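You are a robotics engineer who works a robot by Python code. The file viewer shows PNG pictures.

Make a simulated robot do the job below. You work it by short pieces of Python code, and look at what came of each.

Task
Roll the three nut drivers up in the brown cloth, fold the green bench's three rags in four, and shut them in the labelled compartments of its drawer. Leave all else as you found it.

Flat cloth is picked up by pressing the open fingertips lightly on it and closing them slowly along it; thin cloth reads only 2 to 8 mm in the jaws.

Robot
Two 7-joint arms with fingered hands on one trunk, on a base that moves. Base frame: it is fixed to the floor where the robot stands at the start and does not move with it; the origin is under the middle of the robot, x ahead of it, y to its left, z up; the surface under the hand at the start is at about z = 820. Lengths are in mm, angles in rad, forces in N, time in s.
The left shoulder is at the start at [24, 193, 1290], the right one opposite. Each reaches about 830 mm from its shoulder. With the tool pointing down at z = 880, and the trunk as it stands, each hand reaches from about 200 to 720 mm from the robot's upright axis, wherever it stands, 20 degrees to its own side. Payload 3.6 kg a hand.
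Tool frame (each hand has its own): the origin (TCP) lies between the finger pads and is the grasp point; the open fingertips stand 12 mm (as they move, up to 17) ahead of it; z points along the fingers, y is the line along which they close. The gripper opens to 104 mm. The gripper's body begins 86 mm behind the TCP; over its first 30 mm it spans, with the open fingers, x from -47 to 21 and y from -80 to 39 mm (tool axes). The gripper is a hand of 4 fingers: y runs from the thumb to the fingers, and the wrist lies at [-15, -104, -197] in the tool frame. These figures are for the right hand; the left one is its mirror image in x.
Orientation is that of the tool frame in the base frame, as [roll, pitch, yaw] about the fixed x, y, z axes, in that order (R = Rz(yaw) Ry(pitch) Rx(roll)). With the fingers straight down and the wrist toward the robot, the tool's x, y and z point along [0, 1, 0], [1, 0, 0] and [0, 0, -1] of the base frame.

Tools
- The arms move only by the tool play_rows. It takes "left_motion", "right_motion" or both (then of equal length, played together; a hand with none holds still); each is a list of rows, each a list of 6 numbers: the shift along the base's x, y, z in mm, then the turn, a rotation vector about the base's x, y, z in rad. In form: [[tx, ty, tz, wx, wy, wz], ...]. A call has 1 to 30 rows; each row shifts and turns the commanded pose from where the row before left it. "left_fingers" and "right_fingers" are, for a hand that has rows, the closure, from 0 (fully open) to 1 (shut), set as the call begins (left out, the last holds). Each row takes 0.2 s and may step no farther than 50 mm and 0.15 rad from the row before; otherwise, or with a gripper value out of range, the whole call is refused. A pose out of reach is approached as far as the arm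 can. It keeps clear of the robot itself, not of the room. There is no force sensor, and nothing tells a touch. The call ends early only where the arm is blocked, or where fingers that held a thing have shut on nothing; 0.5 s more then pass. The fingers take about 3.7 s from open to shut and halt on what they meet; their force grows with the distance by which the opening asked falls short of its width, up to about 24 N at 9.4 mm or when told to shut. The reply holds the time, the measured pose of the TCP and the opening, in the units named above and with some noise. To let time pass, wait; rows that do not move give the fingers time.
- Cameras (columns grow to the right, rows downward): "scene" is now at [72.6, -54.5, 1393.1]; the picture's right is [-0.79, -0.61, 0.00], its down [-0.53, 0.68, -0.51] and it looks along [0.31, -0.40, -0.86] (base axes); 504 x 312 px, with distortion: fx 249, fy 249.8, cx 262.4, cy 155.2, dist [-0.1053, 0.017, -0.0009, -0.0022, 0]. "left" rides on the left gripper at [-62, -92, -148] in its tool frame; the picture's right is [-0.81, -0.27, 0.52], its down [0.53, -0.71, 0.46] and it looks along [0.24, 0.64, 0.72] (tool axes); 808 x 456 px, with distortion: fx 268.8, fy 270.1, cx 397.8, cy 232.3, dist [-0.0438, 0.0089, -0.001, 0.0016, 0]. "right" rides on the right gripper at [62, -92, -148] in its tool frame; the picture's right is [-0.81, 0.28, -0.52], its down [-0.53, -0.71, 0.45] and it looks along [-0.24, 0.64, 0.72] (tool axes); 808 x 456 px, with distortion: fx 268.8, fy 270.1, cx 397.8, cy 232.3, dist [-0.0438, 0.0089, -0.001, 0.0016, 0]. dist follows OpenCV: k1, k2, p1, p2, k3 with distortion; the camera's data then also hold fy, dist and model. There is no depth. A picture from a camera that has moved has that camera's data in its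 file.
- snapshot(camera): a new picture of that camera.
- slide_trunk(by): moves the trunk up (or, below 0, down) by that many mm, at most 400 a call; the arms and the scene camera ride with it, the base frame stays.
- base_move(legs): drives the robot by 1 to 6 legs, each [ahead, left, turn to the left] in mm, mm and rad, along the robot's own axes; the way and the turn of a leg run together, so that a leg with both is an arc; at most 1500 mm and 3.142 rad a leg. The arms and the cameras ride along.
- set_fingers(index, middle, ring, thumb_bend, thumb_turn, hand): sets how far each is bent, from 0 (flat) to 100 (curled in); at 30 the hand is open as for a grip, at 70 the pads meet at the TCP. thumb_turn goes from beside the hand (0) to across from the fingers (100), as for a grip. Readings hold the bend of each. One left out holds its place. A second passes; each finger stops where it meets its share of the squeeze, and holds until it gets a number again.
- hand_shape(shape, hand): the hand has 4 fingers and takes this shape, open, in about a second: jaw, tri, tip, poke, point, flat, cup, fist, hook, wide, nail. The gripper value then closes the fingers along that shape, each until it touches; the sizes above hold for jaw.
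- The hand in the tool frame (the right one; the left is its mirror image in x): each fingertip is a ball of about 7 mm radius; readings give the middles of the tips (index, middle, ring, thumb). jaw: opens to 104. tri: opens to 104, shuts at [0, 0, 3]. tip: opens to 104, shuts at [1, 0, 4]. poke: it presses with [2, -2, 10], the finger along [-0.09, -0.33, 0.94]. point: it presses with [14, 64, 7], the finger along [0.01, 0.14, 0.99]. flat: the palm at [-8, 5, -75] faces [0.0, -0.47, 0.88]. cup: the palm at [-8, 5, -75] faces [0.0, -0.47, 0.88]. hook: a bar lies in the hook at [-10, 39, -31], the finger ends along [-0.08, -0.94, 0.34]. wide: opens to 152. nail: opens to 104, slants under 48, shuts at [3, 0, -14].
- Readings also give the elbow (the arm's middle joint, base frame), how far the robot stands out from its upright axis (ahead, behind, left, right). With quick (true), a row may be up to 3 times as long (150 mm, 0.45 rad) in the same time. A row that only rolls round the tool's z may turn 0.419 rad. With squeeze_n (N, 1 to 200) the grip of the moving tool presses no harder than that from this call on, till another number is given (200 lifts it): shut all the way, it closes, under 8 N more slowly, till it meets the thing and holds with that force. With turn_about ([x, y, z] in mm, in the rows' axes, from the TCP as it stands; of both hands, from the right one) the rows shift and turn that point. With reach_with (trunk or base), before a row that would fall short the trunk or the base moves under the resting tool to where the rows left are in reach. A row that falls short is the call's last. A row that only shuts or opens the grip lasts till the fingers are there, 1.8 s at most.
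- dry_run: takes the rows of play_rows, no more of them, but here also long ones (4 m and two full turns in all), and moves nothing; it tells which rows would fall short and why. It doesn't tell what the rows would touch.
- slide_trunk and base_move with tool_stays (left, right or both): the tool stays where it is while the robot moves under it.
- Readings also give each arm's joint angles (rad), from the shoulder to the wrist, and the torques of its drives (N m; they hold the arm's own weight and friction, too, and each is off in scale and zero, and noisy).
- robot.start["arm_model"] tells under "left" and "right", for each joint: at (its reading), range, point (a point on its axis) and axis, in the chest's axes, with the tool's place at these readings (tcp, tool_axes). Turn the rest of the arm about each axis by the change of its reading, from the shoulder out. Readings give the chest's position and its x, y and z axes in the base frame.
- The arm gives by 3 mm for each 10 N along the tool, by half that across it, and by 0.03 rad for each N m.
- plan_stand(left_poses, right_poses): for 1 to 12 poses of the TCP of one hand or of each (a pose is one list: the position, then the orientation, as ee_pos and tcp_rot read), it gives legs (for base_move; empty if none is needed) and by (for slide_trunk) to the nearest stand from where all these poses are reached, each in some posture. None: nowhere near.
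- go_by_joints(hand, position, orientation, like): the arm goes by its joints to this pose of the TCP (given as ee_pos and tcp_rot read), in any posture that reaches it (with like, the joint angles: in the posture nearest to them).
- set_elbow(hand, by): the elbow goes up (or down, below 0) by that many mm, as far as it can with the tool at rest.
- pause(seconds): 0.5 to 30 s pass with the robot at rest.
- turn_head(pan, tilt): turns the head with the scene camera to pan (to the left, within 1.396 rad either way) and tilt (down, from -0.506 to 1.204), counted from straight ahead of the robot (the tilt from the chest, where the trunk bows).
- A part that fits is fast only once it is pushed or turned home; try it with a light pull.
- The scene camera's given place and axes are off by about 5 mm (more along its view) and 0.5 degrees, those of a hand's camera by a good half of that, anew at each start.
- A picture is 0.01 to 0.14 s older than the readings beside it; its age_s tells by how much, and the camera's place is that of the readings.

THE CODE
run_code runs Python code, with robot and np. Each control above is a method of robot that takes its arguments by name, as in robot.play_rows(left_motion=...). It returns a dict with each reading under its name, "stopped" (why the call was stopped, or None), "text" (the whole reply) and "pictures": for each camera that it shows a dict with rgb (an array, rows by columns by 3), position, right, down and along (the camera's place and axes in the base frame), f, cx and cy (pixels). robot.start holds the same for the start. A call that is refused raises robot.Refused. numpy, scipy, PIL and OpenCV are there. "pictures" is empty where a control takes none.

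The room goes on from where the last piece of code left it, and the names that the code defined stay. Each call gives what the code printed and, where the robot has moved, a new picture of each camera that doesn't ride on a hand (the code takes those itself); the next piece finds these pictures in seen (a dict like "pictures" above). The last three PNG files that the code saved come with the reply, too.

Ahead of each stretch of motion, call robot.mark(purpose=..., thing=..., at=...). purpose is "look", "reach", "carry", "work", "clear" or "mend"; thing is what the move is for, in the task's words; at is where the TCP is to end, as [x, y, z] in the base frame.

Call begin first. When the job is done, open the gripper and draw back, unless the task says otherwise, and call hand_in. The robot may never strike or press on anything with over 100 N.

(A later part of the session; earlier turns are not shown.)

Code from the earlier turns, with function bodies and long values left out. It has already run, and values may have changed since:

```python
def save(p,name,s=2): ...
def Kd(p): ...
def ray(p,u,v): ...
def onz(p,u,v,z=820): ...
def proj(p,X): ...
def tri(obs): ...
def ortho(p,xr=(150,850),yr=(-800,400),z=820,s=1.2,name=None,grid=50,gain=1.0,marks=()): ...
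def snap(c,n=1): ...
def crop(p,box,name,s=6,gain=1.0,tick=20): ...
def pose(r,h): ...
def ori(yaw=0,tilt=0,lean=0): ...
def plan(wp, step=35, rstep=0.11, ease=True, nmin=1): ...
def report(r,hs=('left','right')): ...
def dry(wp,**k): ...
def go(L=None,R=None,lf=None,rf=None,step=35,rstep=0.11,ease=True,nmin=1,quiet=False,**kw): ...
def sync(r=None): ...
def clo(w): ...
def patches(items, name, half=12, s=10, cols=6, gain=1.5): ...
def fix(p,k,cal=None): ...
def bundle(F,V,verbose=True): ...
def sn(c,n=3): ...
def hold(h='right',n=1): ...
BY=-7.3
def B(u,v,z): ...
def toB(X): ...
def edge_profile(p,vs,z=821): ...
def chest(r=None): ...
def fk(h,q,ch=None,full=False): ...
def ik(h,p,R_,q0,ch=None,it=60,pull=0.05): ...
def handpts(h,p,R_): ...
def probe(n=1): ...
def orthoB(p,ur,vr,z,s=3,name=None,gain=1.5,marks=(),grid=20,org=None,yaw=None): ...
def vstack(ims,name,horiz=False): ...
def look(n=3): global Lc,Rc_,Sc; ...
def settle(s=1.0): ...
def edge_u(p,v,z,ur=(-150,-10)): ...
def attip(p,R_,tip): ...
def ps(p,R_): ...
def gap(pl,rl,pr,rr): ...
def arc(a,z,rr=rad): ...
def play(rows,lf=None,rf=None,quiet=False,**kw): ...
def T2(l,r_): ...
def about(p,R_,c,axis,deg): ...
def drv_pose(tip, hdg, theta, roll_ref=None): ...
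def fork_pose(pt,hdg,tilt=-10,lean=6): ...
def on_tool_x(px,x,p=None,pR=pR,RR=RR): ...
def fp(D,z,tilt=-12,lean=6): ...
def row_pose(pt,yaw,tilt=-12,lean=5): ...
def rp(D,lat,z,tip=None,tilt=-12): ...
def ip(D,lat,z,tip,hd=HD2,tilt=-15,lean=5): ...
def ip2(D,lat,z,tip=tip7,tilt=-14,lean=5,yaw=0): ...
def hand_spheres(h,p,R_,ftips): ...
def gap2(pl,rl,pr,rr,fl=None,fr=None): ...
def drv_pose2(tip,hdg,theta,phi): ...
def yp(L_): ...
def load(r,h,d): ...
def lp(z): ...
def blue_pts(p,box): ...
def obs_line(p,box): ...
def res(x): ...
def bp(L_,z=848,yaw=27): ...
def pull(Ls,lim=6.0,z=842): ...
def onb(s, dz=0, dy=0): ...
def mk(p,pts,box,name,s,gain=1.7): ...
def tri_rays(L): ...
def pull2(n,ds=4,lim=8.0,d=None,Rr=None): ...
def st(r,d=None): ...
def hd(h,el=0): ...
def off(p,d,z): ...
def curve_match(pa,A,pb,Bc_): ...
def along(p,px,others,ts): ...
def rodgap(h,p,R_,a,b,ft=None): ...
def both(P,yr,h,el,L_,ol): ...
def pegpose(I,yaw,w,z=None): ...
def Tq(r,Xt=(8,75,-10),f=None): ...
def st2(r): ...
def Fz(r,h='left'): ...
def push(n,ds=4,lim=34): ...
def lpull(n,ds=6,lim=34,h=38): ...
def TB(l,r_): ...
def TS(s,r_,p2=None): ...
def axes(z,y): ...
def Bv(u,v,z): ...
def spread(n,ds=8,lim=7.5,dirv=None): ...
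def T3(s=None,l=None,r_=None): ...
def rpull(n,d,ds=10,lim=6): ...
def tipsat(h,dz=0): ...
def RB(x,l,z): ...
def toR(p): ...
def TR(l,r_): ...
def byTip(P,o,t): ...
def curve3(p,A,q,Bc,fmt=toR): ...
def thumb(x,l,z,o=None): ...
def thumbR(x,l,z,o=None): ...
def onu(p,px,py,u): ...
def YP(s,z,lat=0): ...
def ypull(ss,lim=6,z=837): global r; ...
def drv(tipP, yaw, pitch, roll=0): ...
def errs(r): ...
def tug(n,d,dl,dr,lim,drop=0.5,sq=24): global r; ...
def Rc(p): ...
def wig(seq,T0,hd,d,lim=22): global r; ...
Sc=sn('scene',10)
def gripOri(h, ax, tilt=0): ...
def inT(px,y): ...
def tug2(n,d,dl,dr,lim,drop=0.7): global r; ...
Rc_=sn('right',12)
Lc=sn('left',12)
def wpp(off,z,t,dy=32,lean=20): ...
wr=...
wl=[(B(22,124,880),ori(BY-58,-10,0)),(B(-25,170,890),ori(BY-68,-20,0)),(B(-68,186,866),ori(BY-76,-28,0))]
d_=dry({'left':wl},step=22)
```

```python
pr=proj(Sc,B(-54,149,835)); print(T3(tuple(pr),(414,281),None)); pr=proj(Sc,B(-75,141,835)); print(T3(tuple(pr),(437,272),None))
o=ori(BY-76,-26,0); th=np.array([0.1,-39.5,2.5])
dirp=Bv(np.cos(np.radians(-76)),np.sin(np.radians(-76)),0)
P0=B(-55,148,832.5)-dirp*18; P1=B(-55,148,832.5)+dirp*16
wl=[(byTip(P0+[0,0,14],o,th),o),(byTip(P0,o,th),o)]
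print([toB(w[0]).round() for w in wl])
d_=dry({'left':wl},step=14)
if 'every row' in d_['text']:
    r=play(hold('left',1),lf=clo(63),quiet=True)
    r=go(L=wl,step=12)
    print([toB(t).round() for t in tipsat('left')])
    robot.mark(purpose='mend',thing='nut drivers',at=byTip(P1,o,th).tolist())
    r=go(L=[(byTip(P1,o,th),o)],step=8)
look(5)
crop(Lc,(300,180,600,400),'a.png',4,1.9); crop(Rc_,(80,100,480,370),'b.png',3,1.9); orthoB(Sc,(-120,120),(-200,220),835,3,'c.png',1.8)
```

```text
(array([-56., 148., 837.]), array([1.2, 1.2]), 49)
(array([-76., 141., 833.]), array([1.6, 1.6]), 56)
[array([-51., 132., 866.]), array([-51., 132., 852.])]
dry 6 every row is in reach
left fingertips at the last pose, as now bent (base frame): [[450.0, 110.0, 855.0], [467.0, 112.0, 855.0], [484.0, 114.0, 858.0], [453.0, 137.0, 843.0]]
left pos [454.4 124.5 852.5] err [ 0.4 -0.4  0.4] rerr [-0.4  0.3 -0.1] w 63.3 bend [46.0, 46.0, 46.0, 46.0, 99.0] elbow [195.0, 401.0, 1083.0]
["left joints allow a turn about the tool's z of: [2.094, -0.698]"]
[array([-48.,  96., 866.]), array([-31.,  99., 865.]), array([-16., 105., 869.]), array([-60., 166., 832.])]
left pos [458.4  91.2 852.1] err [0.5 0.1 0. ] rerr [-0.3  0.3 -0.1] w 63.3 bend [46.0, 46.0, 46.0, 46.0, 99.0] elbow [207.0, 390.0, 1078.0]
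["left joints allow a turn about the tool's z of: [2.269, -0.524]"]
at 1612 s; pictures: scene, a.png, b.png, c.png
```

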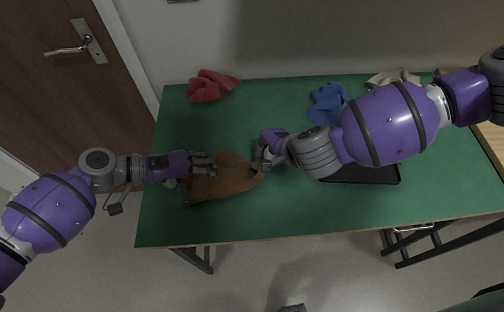

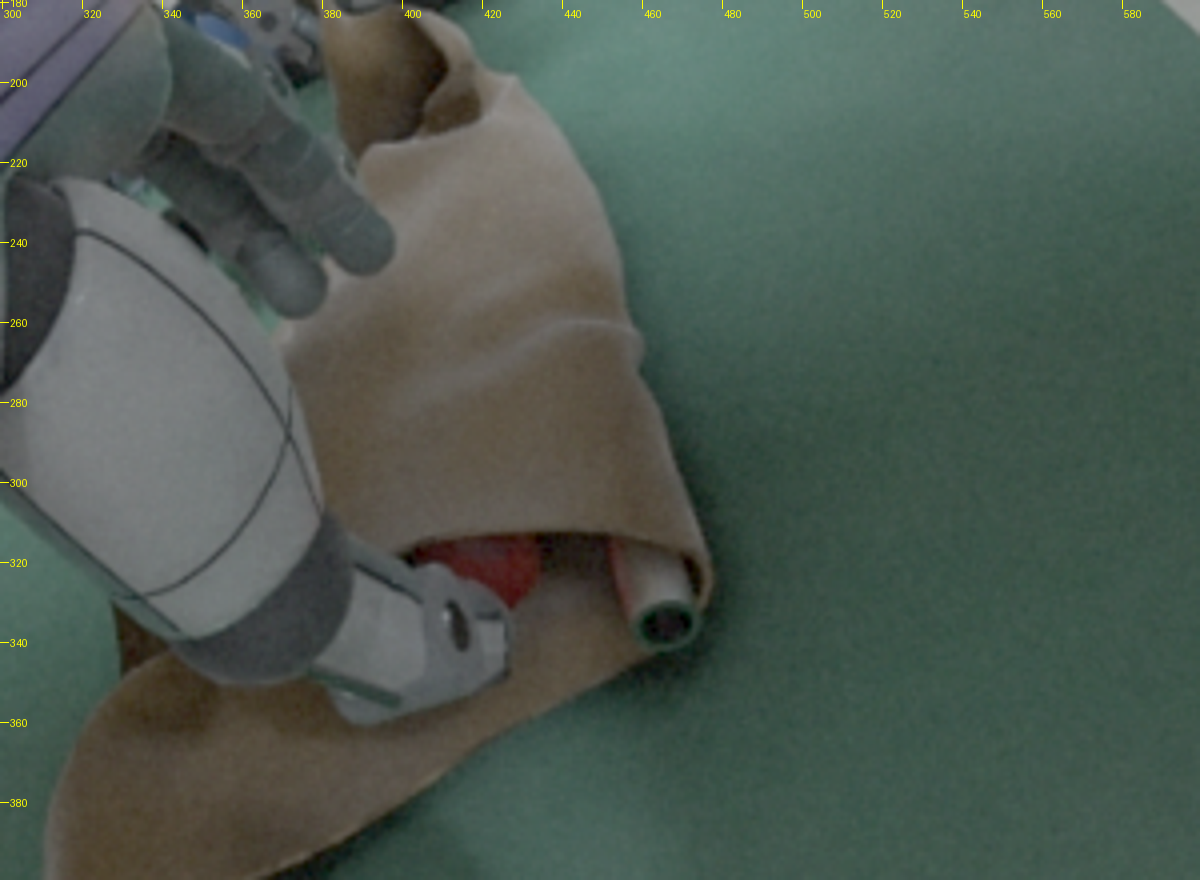

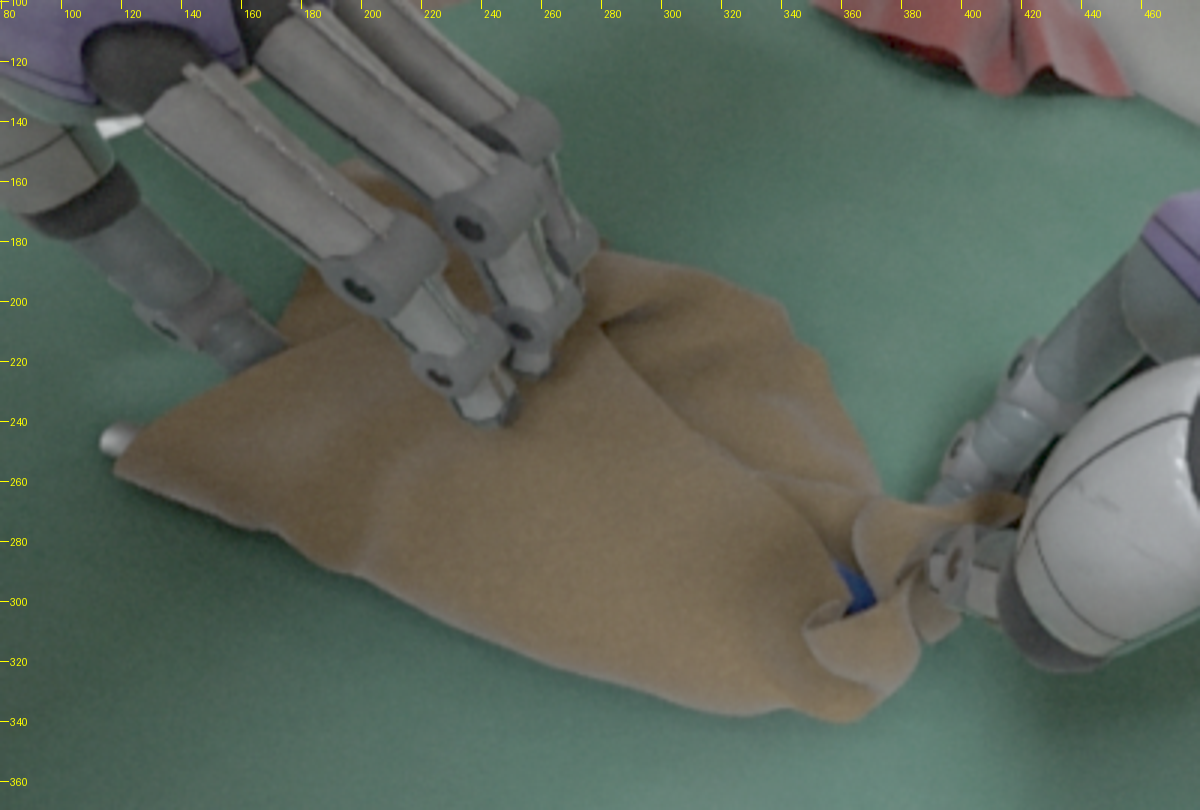

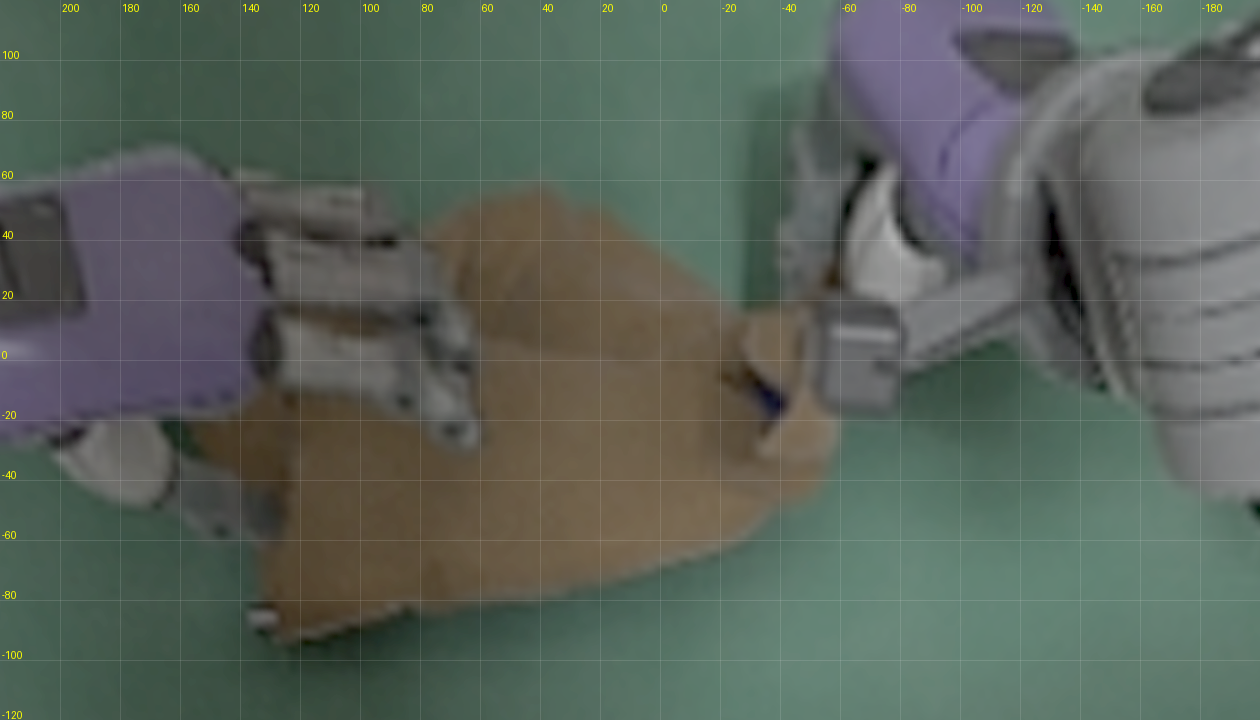

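```python
pr=proj(Sc,B(-85,137,835)); print(T3(tuple(pr),(466,334),(113,246)))
S0=B(-84,136,831.5)
wl=[(byTip(B(-58,152,834),o,th),o),(byTip(S0-dirp*16,o,th),o),(byTip(S0-dirp*6,o,th),o),(byTip(S0+dirp*12+Bv(2,0,0),o,th),o)]
d_=dry({'left':wl},step=10)
if 'every row' in d_['text']:
    robot.mark(purpose='mend',thing='nut drivers',at=wl[-1][0].tolist())
    r=go(L=wl,step=10)
look(5)
crop(Lc,(300,180,600,400),'a.png',4,1.9); crop(Rc_,(80,100,480,370),'b.png',3,1.9); orthoB(Sc,(-120,120),(-200,220),835,3,'c.png',1.8)
```

```text
(array([-85., 137., 832.]), array([1.1, 0.9, 0.4]), 60)
dry 10 every row is in reach
left fingertips at the last pose, as now bent (base frame): [[428.0, 51.0, 864.0], [445.0, 52.0, 865.0], [461.0, 55.0, 868.0], [425.0, 121.0, 831.0]]
left pos [429.1  86.9 851.5] err [-0.1  0.3  0.4] rerr [-0.3  0.3 -0.1] w 63.6 bend [46.0, 46.0, 46.0, 46.0, 99.0] elbow [188.0, 404.0, 1082.0]
["left joints allow a turn about the tool's z of: [2.443, -0.524]"]
at 1614 s; pictures: scene, a.png, b.png, c.png
```

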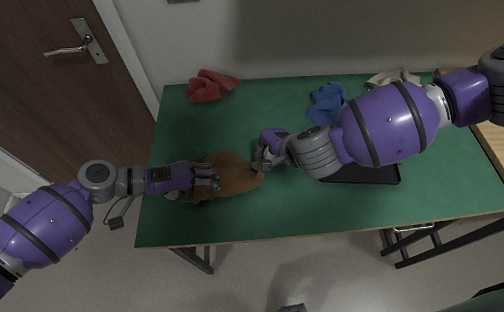

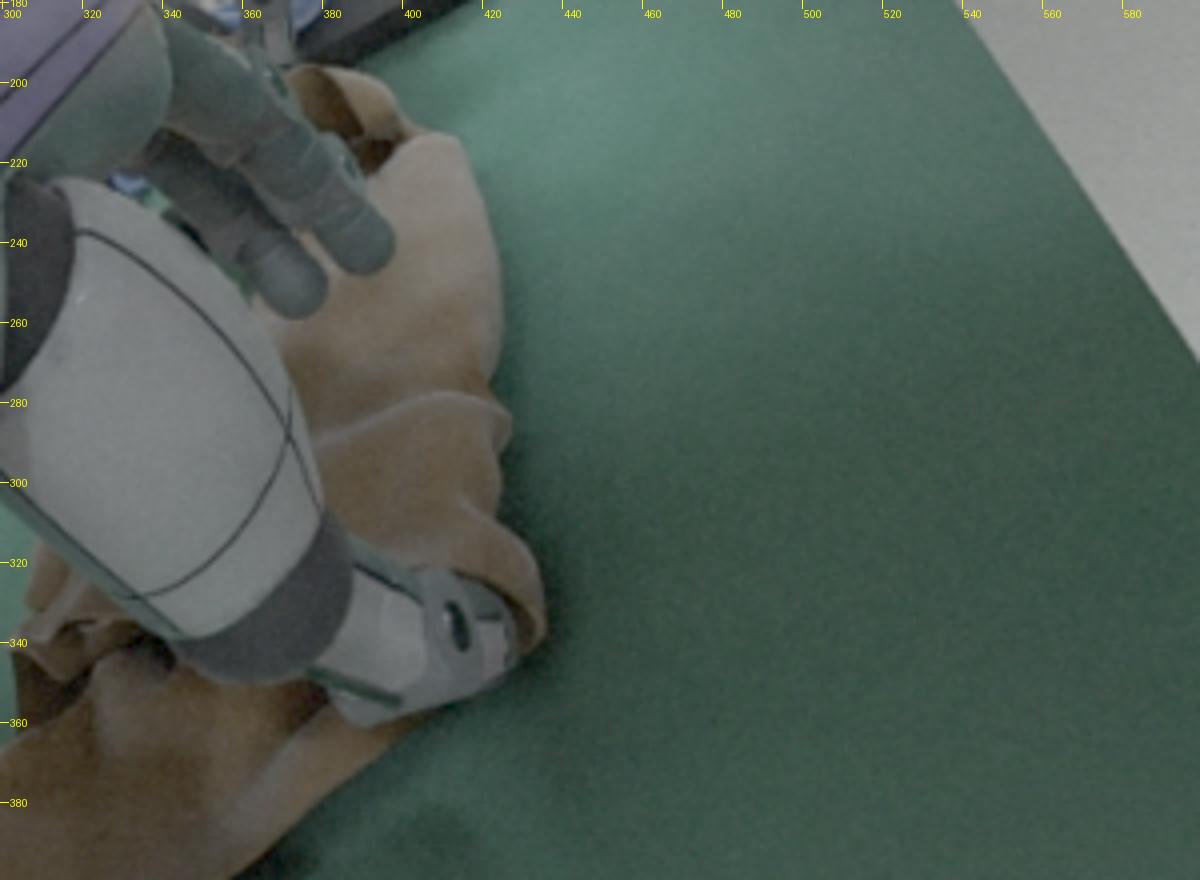

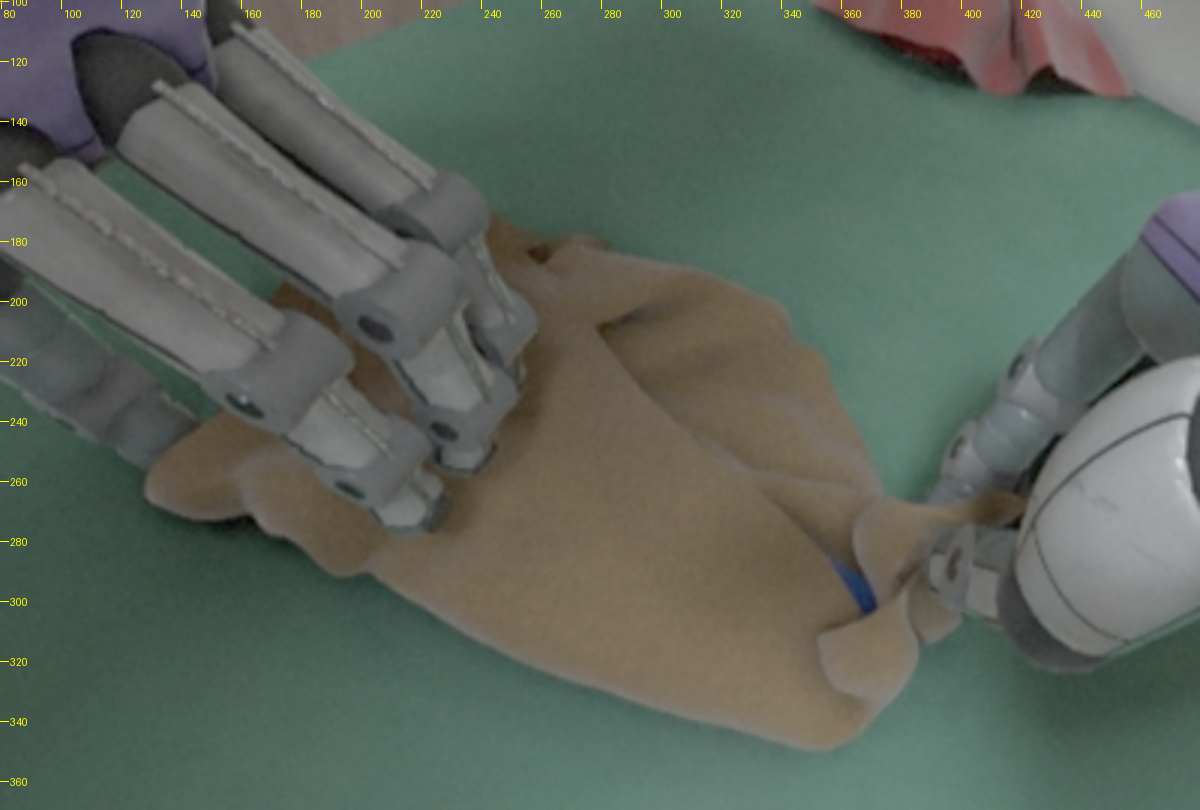

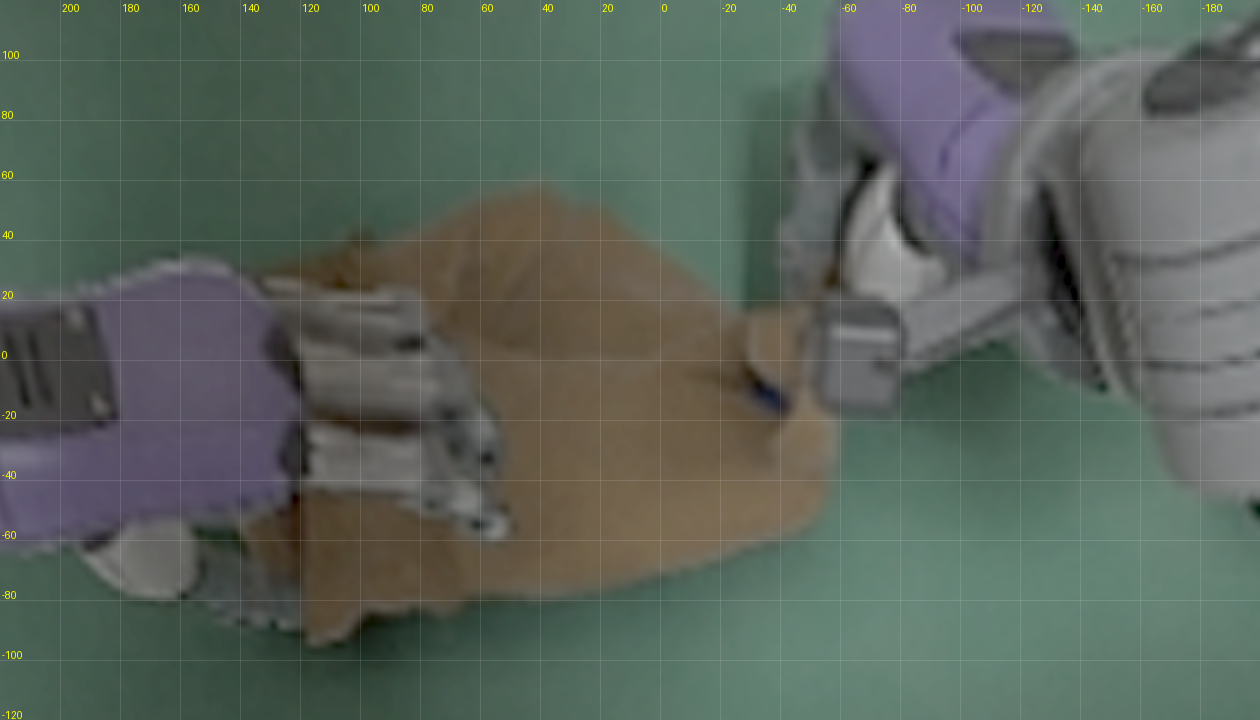

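```python
wl=[(byTip(S0-dirp*14+[0,0,2],o,th),o),(B(-65,125,895),ori(BY-76,-18,0)),(B(0,115,905),ori(BY-80,-4,0))]
wr=[(B(-10,-85,874),ori(BY+10,-2,15)),(B(-6,-115,860),ori(BY+10,-2,15)),(B(-4,-134,846),ori(BY+10,-2,15))]
d_=dry({'left':wl,'right':wr},step=18)
if 'every row' in d_['text']:
    robot.mark(purpose='mend',thing='brown cloth',at=wl[-1][0].tolist())
    r=go(L=wl,R=wr,lf=clo(48),step=18)
look(5)
crop(Lc,(300,150,640,440),'a.png',3,1.9); crop(Rc_,(40,60,440,330),'b.png',3,1.9); orthoB(Sc,(-120,120),(-200,220),835,3,'c.png',1.8)
```

```text
dry 10 every row is in reach
left fingertips at the last pose, as now bent (base frame): [[499.0, 63.0, 904.0], [516.0, 63.0, 904.0], [532.0, 64.0, 908.0], [501.0, 141.0, 899.0]]
right fingertips at the last pose, as now bent (base frame): [[477.0, -139.0, 845.0], [470.0, -155.0, 843.0], [471.0, -172.0, 840.0], [466.0, -146.0, 847.0]]
left pos [502.8 102.3 905.6] err [0.3 0.8 0.6] rerr [0.  0.2 0.2] w 47.3 bend [52.0, 52.0, 52.0, 52.0, 100.0] elbow [274.0, 381.0, 1129.0]
right pos [ 467.6 -145.6  846.5] err [ 0.7 -0.6  0.5] rerr [0.4 0.1 0.1] w 1.7 bend [68.0, 72.0, 71.0, 70.0, 100.0] elbow [274.0, -426.0, 1210.0]
["left joints allow a turn about the tool's z of: [2.269, -2.443]", "right joints allow a turn about the tool's z of: [2.269, -5.76]"]
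at 1617 s; pictures: scene, a.png, b.png, c.png
```

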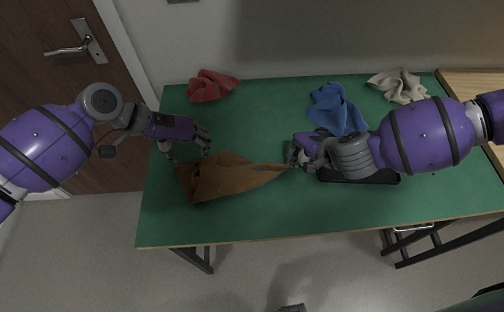

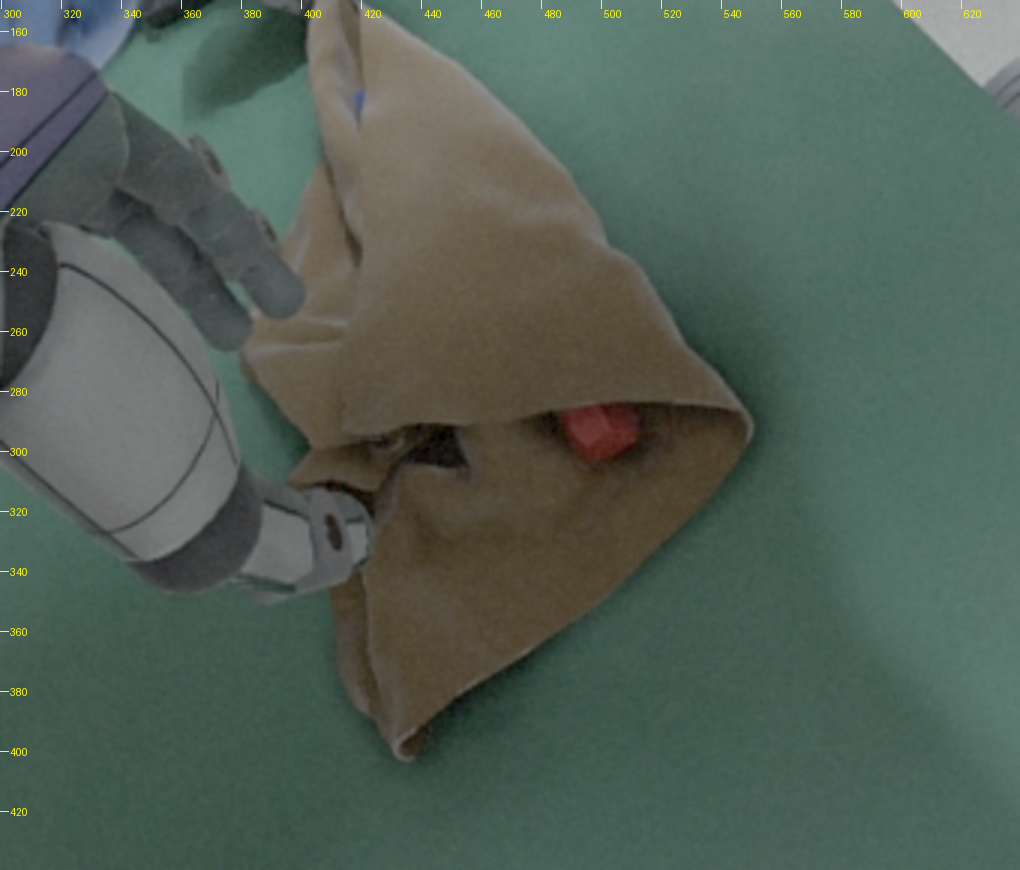

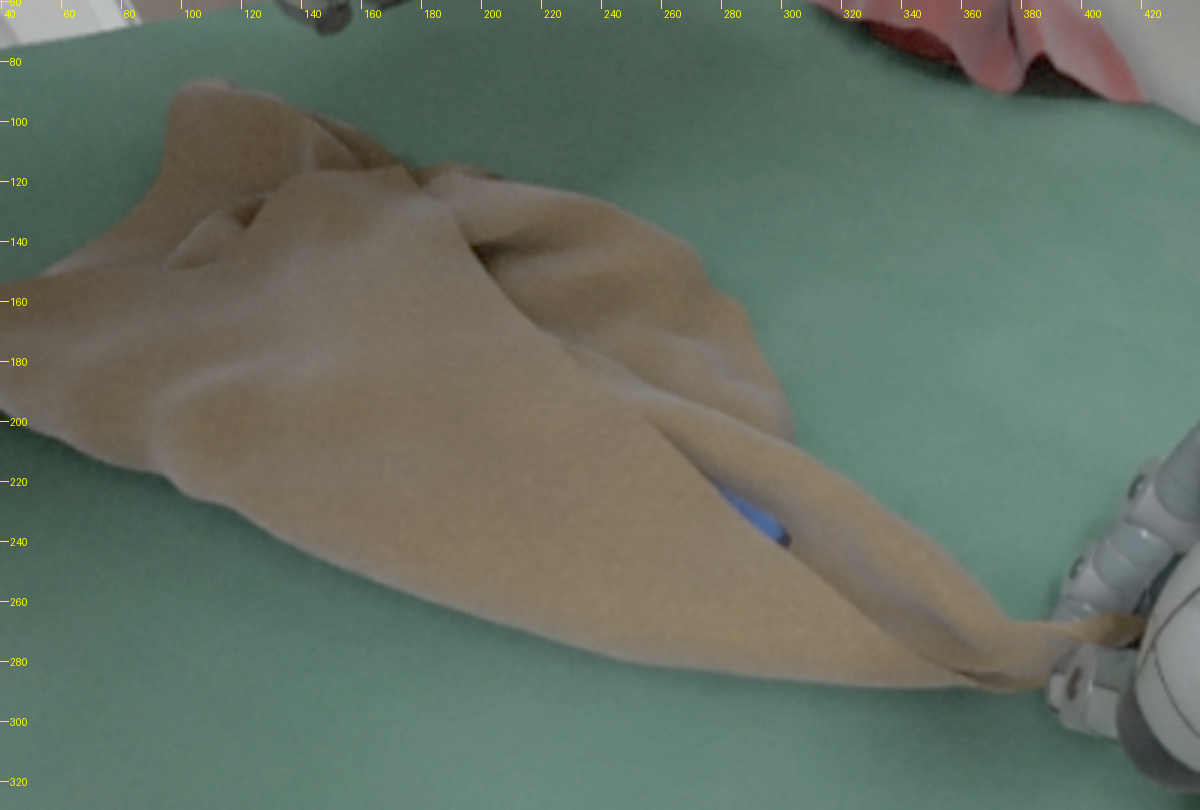

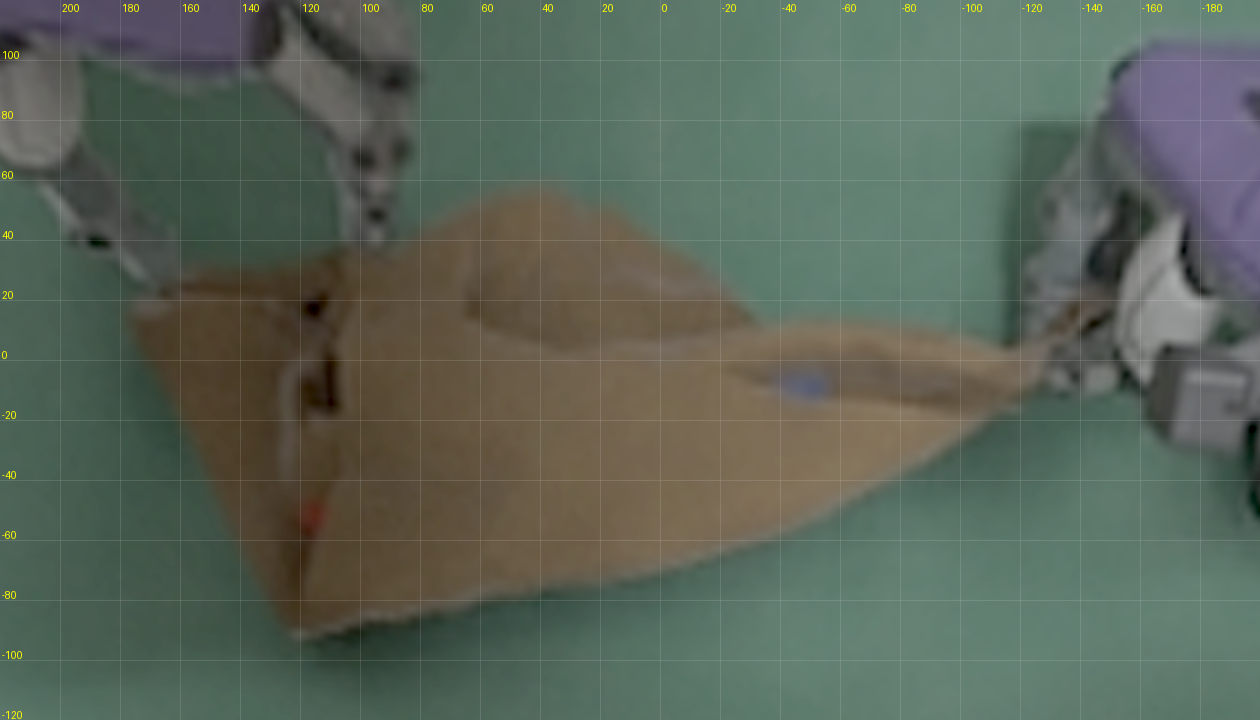

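```python
print('tip',T3(None,(415,295),(175,115)))
Rl=[(175,115),(160,116),(145,116),(135,120),(125,130),(115,143),(95,149),(60,151),(40,153)]
o_=curve3(Lc,[(425,293),(435,291),(450,290),(470,288),(490,285)],Rc_,Rl,fmt=toB)
Rr=[(175,115),(185,128),(195,140),(205,155),(215,168),(235,183),(255,200),(278,222)]
o_=curve3(Lc,[(414,285),(415,270),(416,255),(420,240)],Rc_,Rr,fmt=toB)
print('far bulge',T3(None,(382,264),(270,142)), T3(None,(403,298),(188,119)))
crop(Lc,(370,230,520,340),'a.png',8,2.0,10); crop(Rc_,(100,90,300,210),'b.png',6,2.0,10)
```

```text
tip (array([ 16.,  96., 848.]), array([3., 3.]), 62)
(425, 293) [(array([  1., 101., 852.]), array([147., 116.]))]
(435, 291) [(array([ -8., 102., 851.]), array([135., 120.]))]
(450, 290) [(array([-19., 103., 845.]), array([123., 133.]))]
(470, 288) [(array([-35., 104., 839.]), array([102., 147.]))]
(490, 285) [(array([-51., 109., 842.]), array([ 68., 151.])), (array([-52., 109., 842.]), array([ 67., 151.]))]
(414, 285) [(array([ 16.,  84., 842.]), array([186., 129.])), (array([ 17.,  82., 840.]), array([189., 132.])), (array([ 17.,  81., 838.]), array([191., 135.])), (array([ 19.,  79., 834.]), array([194., 139.])), (array([ 19.,  79., 834.]), array([195., 140.]))]
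(415, 270) [(array([ 10.,  72., 848.]), array([189., 132.])), (array([ 11.,  71., 846.]), array([191., 135.])), (array([ 11.,  70., 844.]), array([193., 138.])), (array([ 13.,  67., 839.]), array([198., 144.]))]
(416, 255) [(array([  5.,  59., 851.]), array([194., 138.])), (array([  7.,  55., 845.]), array([201., 148.]))]
(420, 240) [(array([ -0.,  40., 847.]), array([207., 157.])), (array([  0.,  38., 844.]), array([210., 161.])), (array([  1.,  36., 841.]), array([214., 166.])), (array([  1.,  35., 840.]), array([215., 168.])), (array([  1.,  35., 840.]), array([215., 168.])), (array([  2.,  34., 839.]), array([216., 169.])), (array([  2.,  34., 839.]), array([217., 170.])), (array([  2.,  34., 838.]), array([218., 170.])), (array([  2.,  33., 838.]), array([219., 171.])), (array([  3.,  33., 837.]), array([219., 171.])), (array([  3.,  32., 836.]), array([221., 173.])), (array([  3.,  31., 836.]), array([222., 173.])), (array([  3.,  31., 835.]), array([223., 174.])), (array([  4.,  31., 834.]), array([223., 174.])), (array([  4.,  30., 833.]), array([225., 176.])), (array([  4.,  29., 833.]), array([226., 176.])), (array([  5.,  29., 832.]), array([227., 177.])), (array([  5.,  28., 832.]), array([227., 177.])), (array([  5.,  27., 831.]), array([229., 179.])), (array([  6.,  27., 830.]), array([230., 179.])), (array([  6.,  27., 830.]), array([231., 180.])), (array([  6.,  26., 829.]), array([231., 180.])), (array([  7.,  25., 828.]), array([233., 182.])), (array([  7.,  25., 828.]), array([234., 182.])), (array([  7.,  24., 827.]), array([235., 183.])), (array([  7.,  24., 826.]), array([235., 183.])), (array([  7.,  23., 826.]), array([236., 184.])), (array([  8.,  23., 825.]), array([237., 185.])), (array([  8.,  22., 825.]), array([238., 185.])), (array([  8.,  22.,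 824.]), array([238., 186.])), (array([  8.,  21., 824.]), array([239., 187.])), (array([  9.,  21., 823.]), array([240., 187.])), (array([  9.,  20., 822.]), array([241., 188.])), (array([  9.,  20., 822.]), array([242., 189.])), (array([  9.,  19., 821.]), array([242., 189.])), (array([ 10.,  19., 821.]), array([243., 190.])), (array([ 10.,  18., 820.]), array([244., 190.])), (array([ 10.,  18., 819.]), array([245., 191.])), (array([ 10.,  17., 819.]), array([245., 192.])), (array([ 10.,  17., 818.]), array([246., 192.])), (array([ 11.,  16., 818.]), array([247., 193.])), (array([ 11.,  15., 816.]), array([248., 194.])), (array([ 11.,  15., 816.]), array([249., 195.])), (array([ 12.,  14., 815.]), array([250., 196.])), (array([ 12.,  14., 815.]), array([251., 196.])), (array([ 12.,  13., 814.]), array([251., 197.])), (array([ 12.,  13., 813.]), array([252., 198.])), (array([ 13.,  12., 813.]), array([253., 198.])), (array([ 13.,  12., 812.]), array([254., 199.])), (array([ 13.,  11., 811.]), array([254., 200.])), (array([ 13.,  11., 811.]), array([255., 200.])), (array([ 14.,  10., 809.]), array([257., 202.])), (array([ 14.,   9., 809.]), array([257., 202.])), (array([ 15.,   8., 807.]), array([259., 204.])), (array([ 15.,   8., 807.]), array([260., 204.])), (array([ 15.,   7., 805.]), array([261., 206.])), (array([ 16.,   6., 805.]), array([262., 206.])), (array([ 16.,   5., 804.]), array([262., 207.])), (array([ 16.,   4., 803.]), array([264., 209.])), (array([ 17.,   4., 802.]), array([265., 209.])), (array([ 17.,   3., 801.]), array([266., 211.])), (array([ 17.,   2., 800.]), array([267., 211.])), (array([ 18.,   1., 798.]), array([268., 213.])), (array([ 18.,   0., 798.]), array([269., 213.])), (array([ 19.,  -1., 796.]), array([270., 215.])), (array([ 19.,  -1.,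 796.]), array([271., 215.])), (array([ 19.,  -2., 794.]), array([273., 217.])), (array([ 20.,  -3., 793.]), array([273., 217.])), (array([ 20.,  -4., 792.]), array([275., 219.])), (array([ 21.,  -5., 790.]), array([276., 220.])), (array([ 21.,  -6., 790.]), array([277., 221.]))]
far bulge (array([ 59.,  36., 833.]), array([3.3, 3.3]), 121) (array([ 27.,  94., 844.]), array([0.3, 0.3]), 70)
at 1617 s; pictures: a.png, b.png
```

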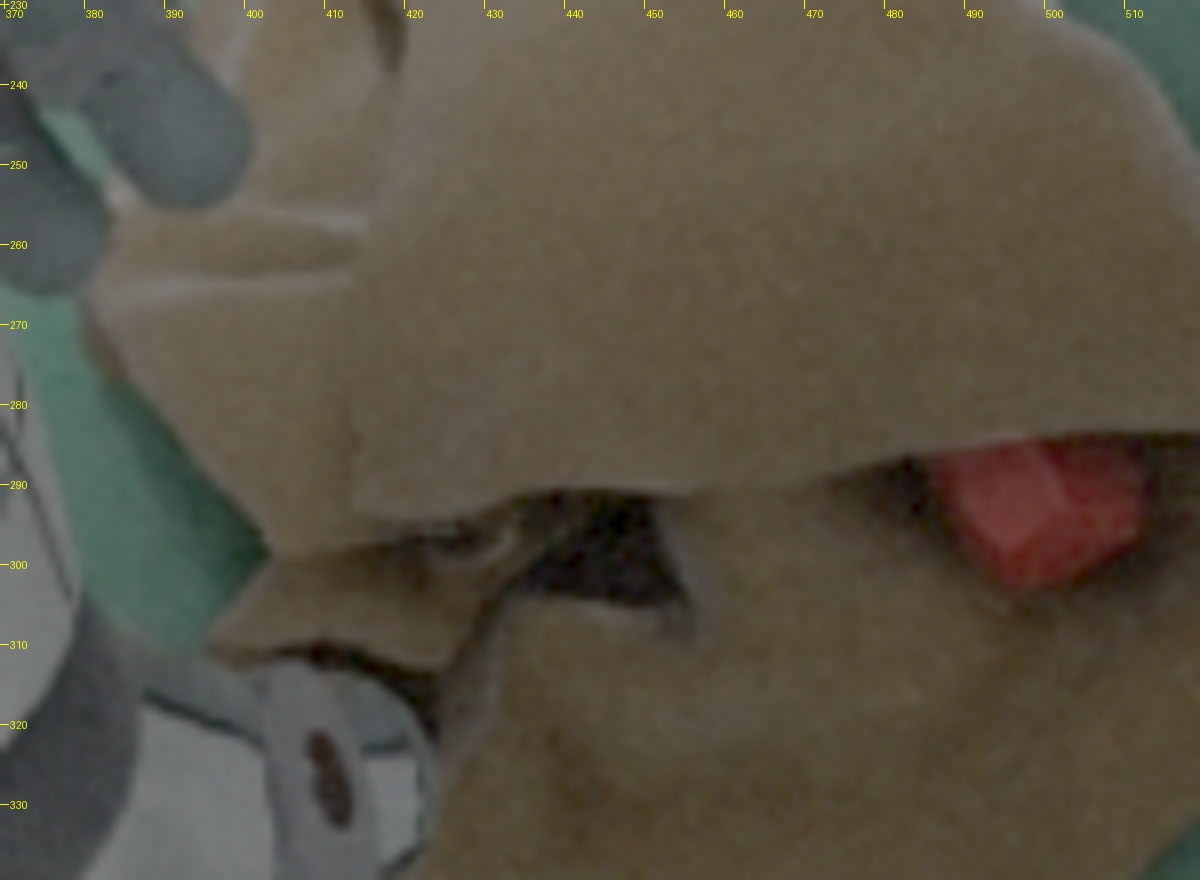

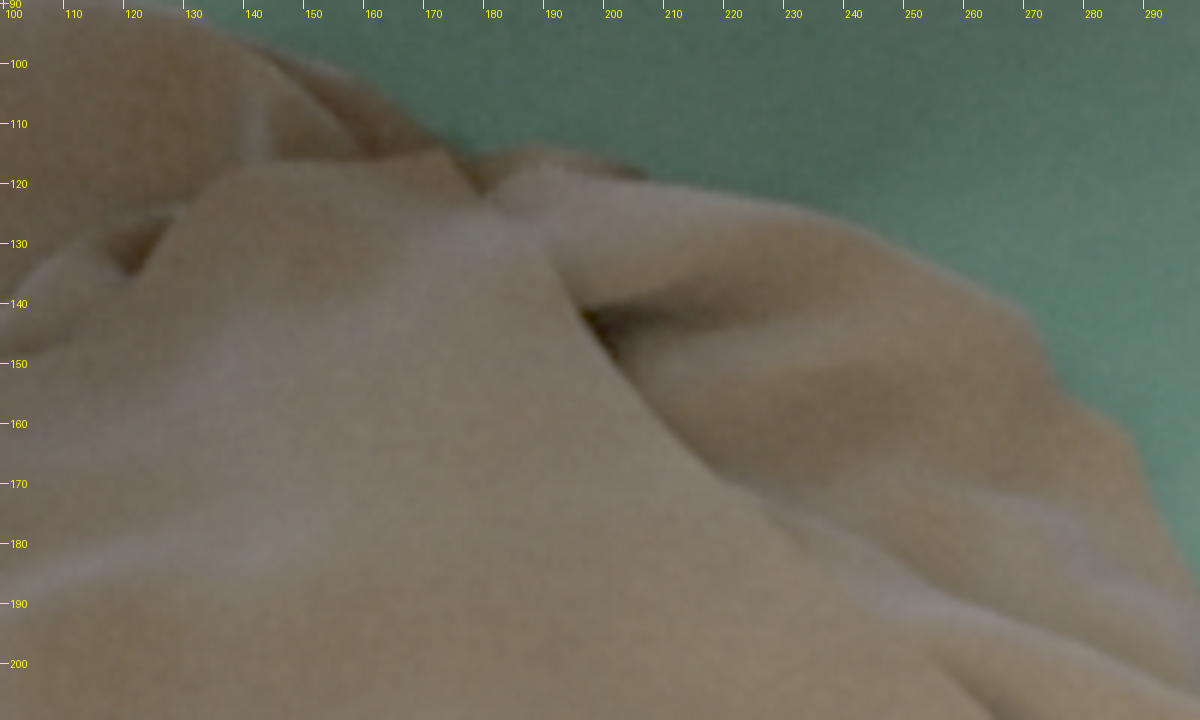

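```python
wl=[(B(-7,95,875),ori(BY-86,-5,0)),(B(-8,92,852.5),ori(BY-86,-5,0))]
d_=dry({'left':wl},step=15)
if 'every row' in d_['text']:
    robot.mark(purpose='reach',thing='brown cloth',at=wl[-1][0].tolist())
    r=go(L=wl,lf=clo(46),step=15)
    r=play(hold('left',3),lf=clo(16),squeeze_n=7)
look(5)
crop(Lc,(330,200,530,380),'a.png',5,2.0); crop(Rc_,(80,60,300,220),'b.png',5,2.0)
```

```text
dry 5 every row is in reach
left fingertips at the last pose, as now bent (base frame): [[484.0, 49.0, 852.0], [501.0, 48.0, 852.0], [517.0, 48.0, 855.0], [494.0, 111.0, 847.0]]
left pos [491.7  79.8 853. ] err [0.  0.1 0.5] rerr [-0.2  0.4  0.1] w 46.2 bend [52.0, 52.0, 53.0, 52.0, 100.0] elbow [279.0, 354.0, 1106.0]
["left joints allow a turn about the tool's z of: [2.094, -3.316]"]
left pos [491.6  80.1 853.1] err [-0.1  0.4  0.6] rerr [-0.1  0.4  0.1] w 11.8 bend [68.0, 66.0, 70.0, 66.0, 100.0] elbow [278.0, 354.0, 1105.9]
["left joints allow a turn about the tool's z of: [2.094, -3.316]"]
at 1620 s; pictures: scene, a.png, b.png
```

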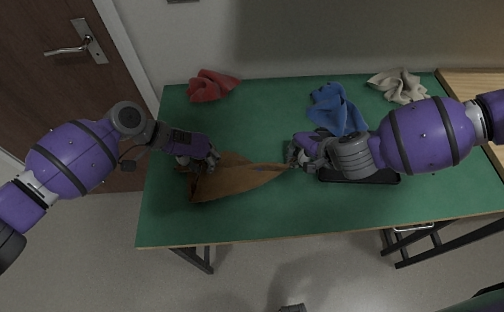

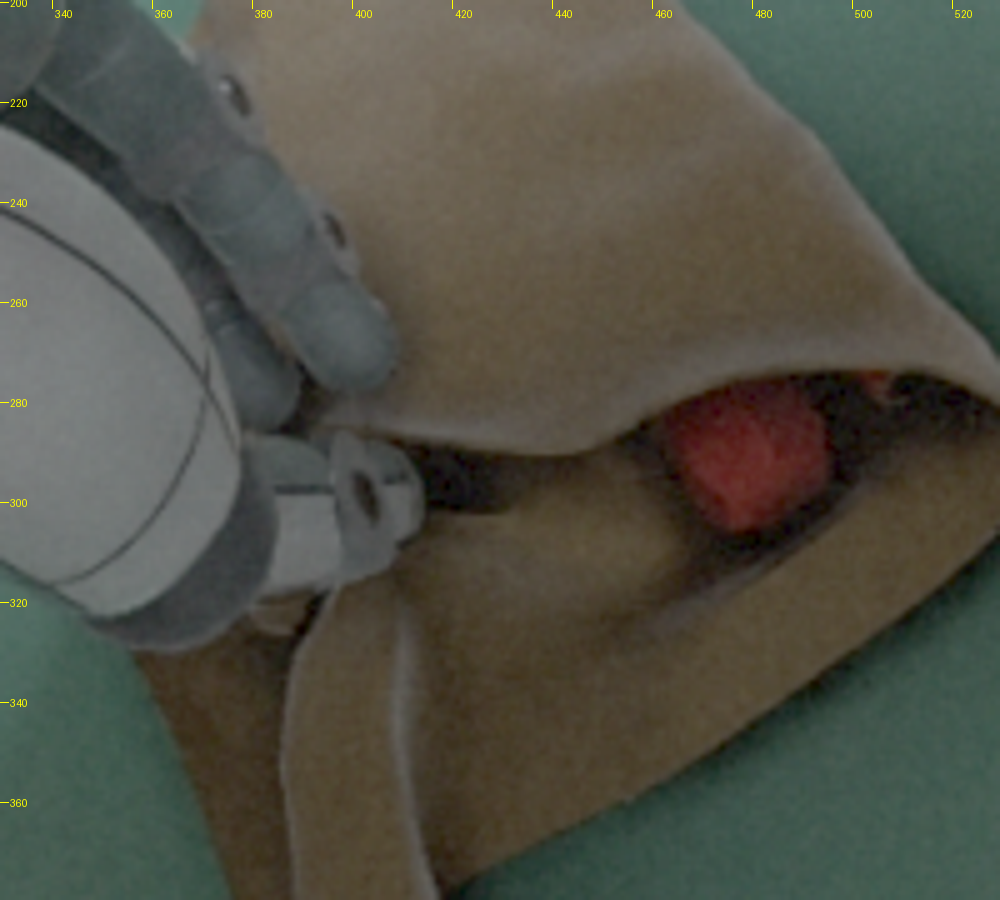

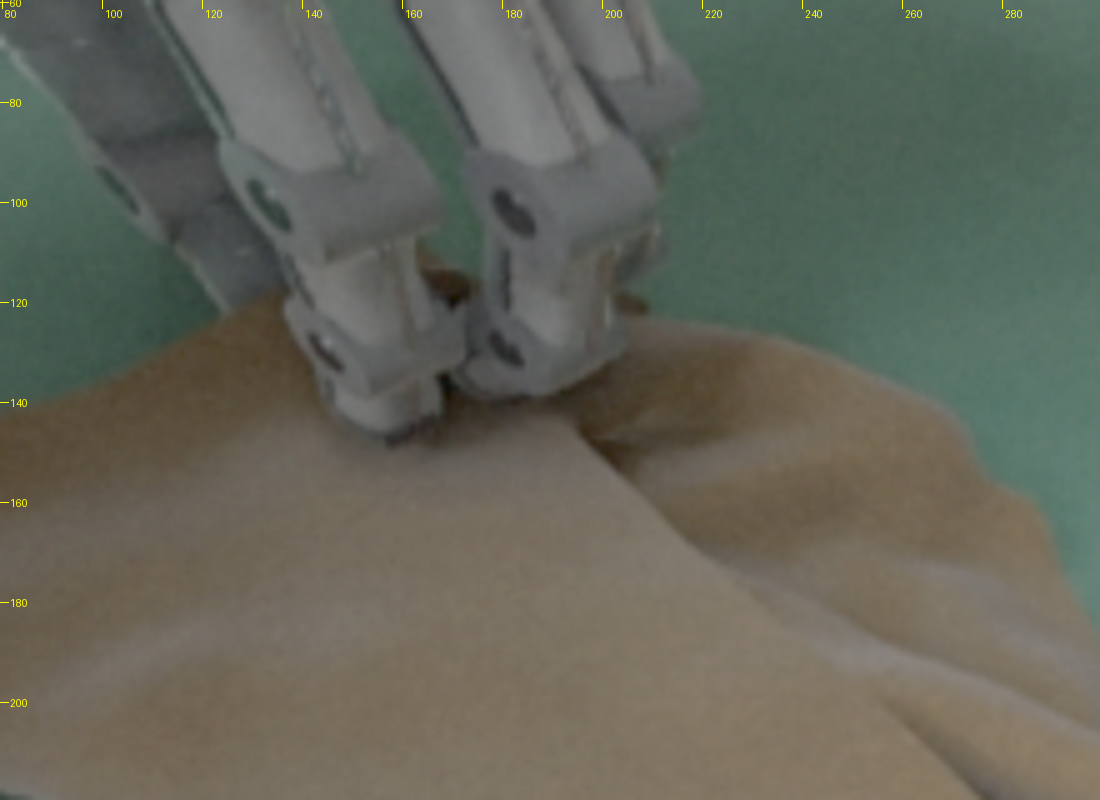

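```python
r=play(hold('left',3),lf=1.0,squeeze_n=18)
wl=[(B(-8,92,872),ori(BY-86,-5,0)),(B(-25,88,905),ori(BY-86,-8,0)),(B(-58,84,932),ori(BY-86,-14,0))]
d_=dry({'left':wl},step=14)
if 'every row' in d_['text']:
    robot.mark(purpose='work',thing='brown cloth',at=wl[-1][0].tolist())
    r=go(L=wl,step=14)
look(5)
crop(Lc,(300,150,640,440),'a.png',3,2.0); crop(Rc_,(0,20,440,330),'b.png',3,2.0); orthoB(Sc,(-120,120),(-200,220),835,3,'c.png',1.8)
```

```text
left pos [491.5  79.9 853.1] err [-0.2  0.2  0.6] rerr [-0.2  0.4  0.1] w 4.5 bend [70.0, 70.0, 71.0, 68.0, 100.0] elbow [278.0, 354.0, 1105.9]
["left joints allow a turn about the tool's z of: [2.094, -3.316]"]
dry 9 every row is in reach
left fingertips at the last pose, as now bent (base frame): [[436.0, 71.0, 930.0], [452.0, 70.0, 931.0], [468.0, 74.0, 933.0], [442.0, 85.0, 930.0]]
left pos [441.4  77.9 932.4] err [ 0.4 -0.2  0.4] rerr [-0.2  0.2  0.1] w 0.0 bend [70.0, 70.0, 72.0, 70.0, 100.0] elbow [242.0, 408.0, 1128.0]
["left joints allow a turn about the tool's z of: [2.618, -2.443]"]
at 1625 s; pictures: scene, a.png, b.png, c.png
```

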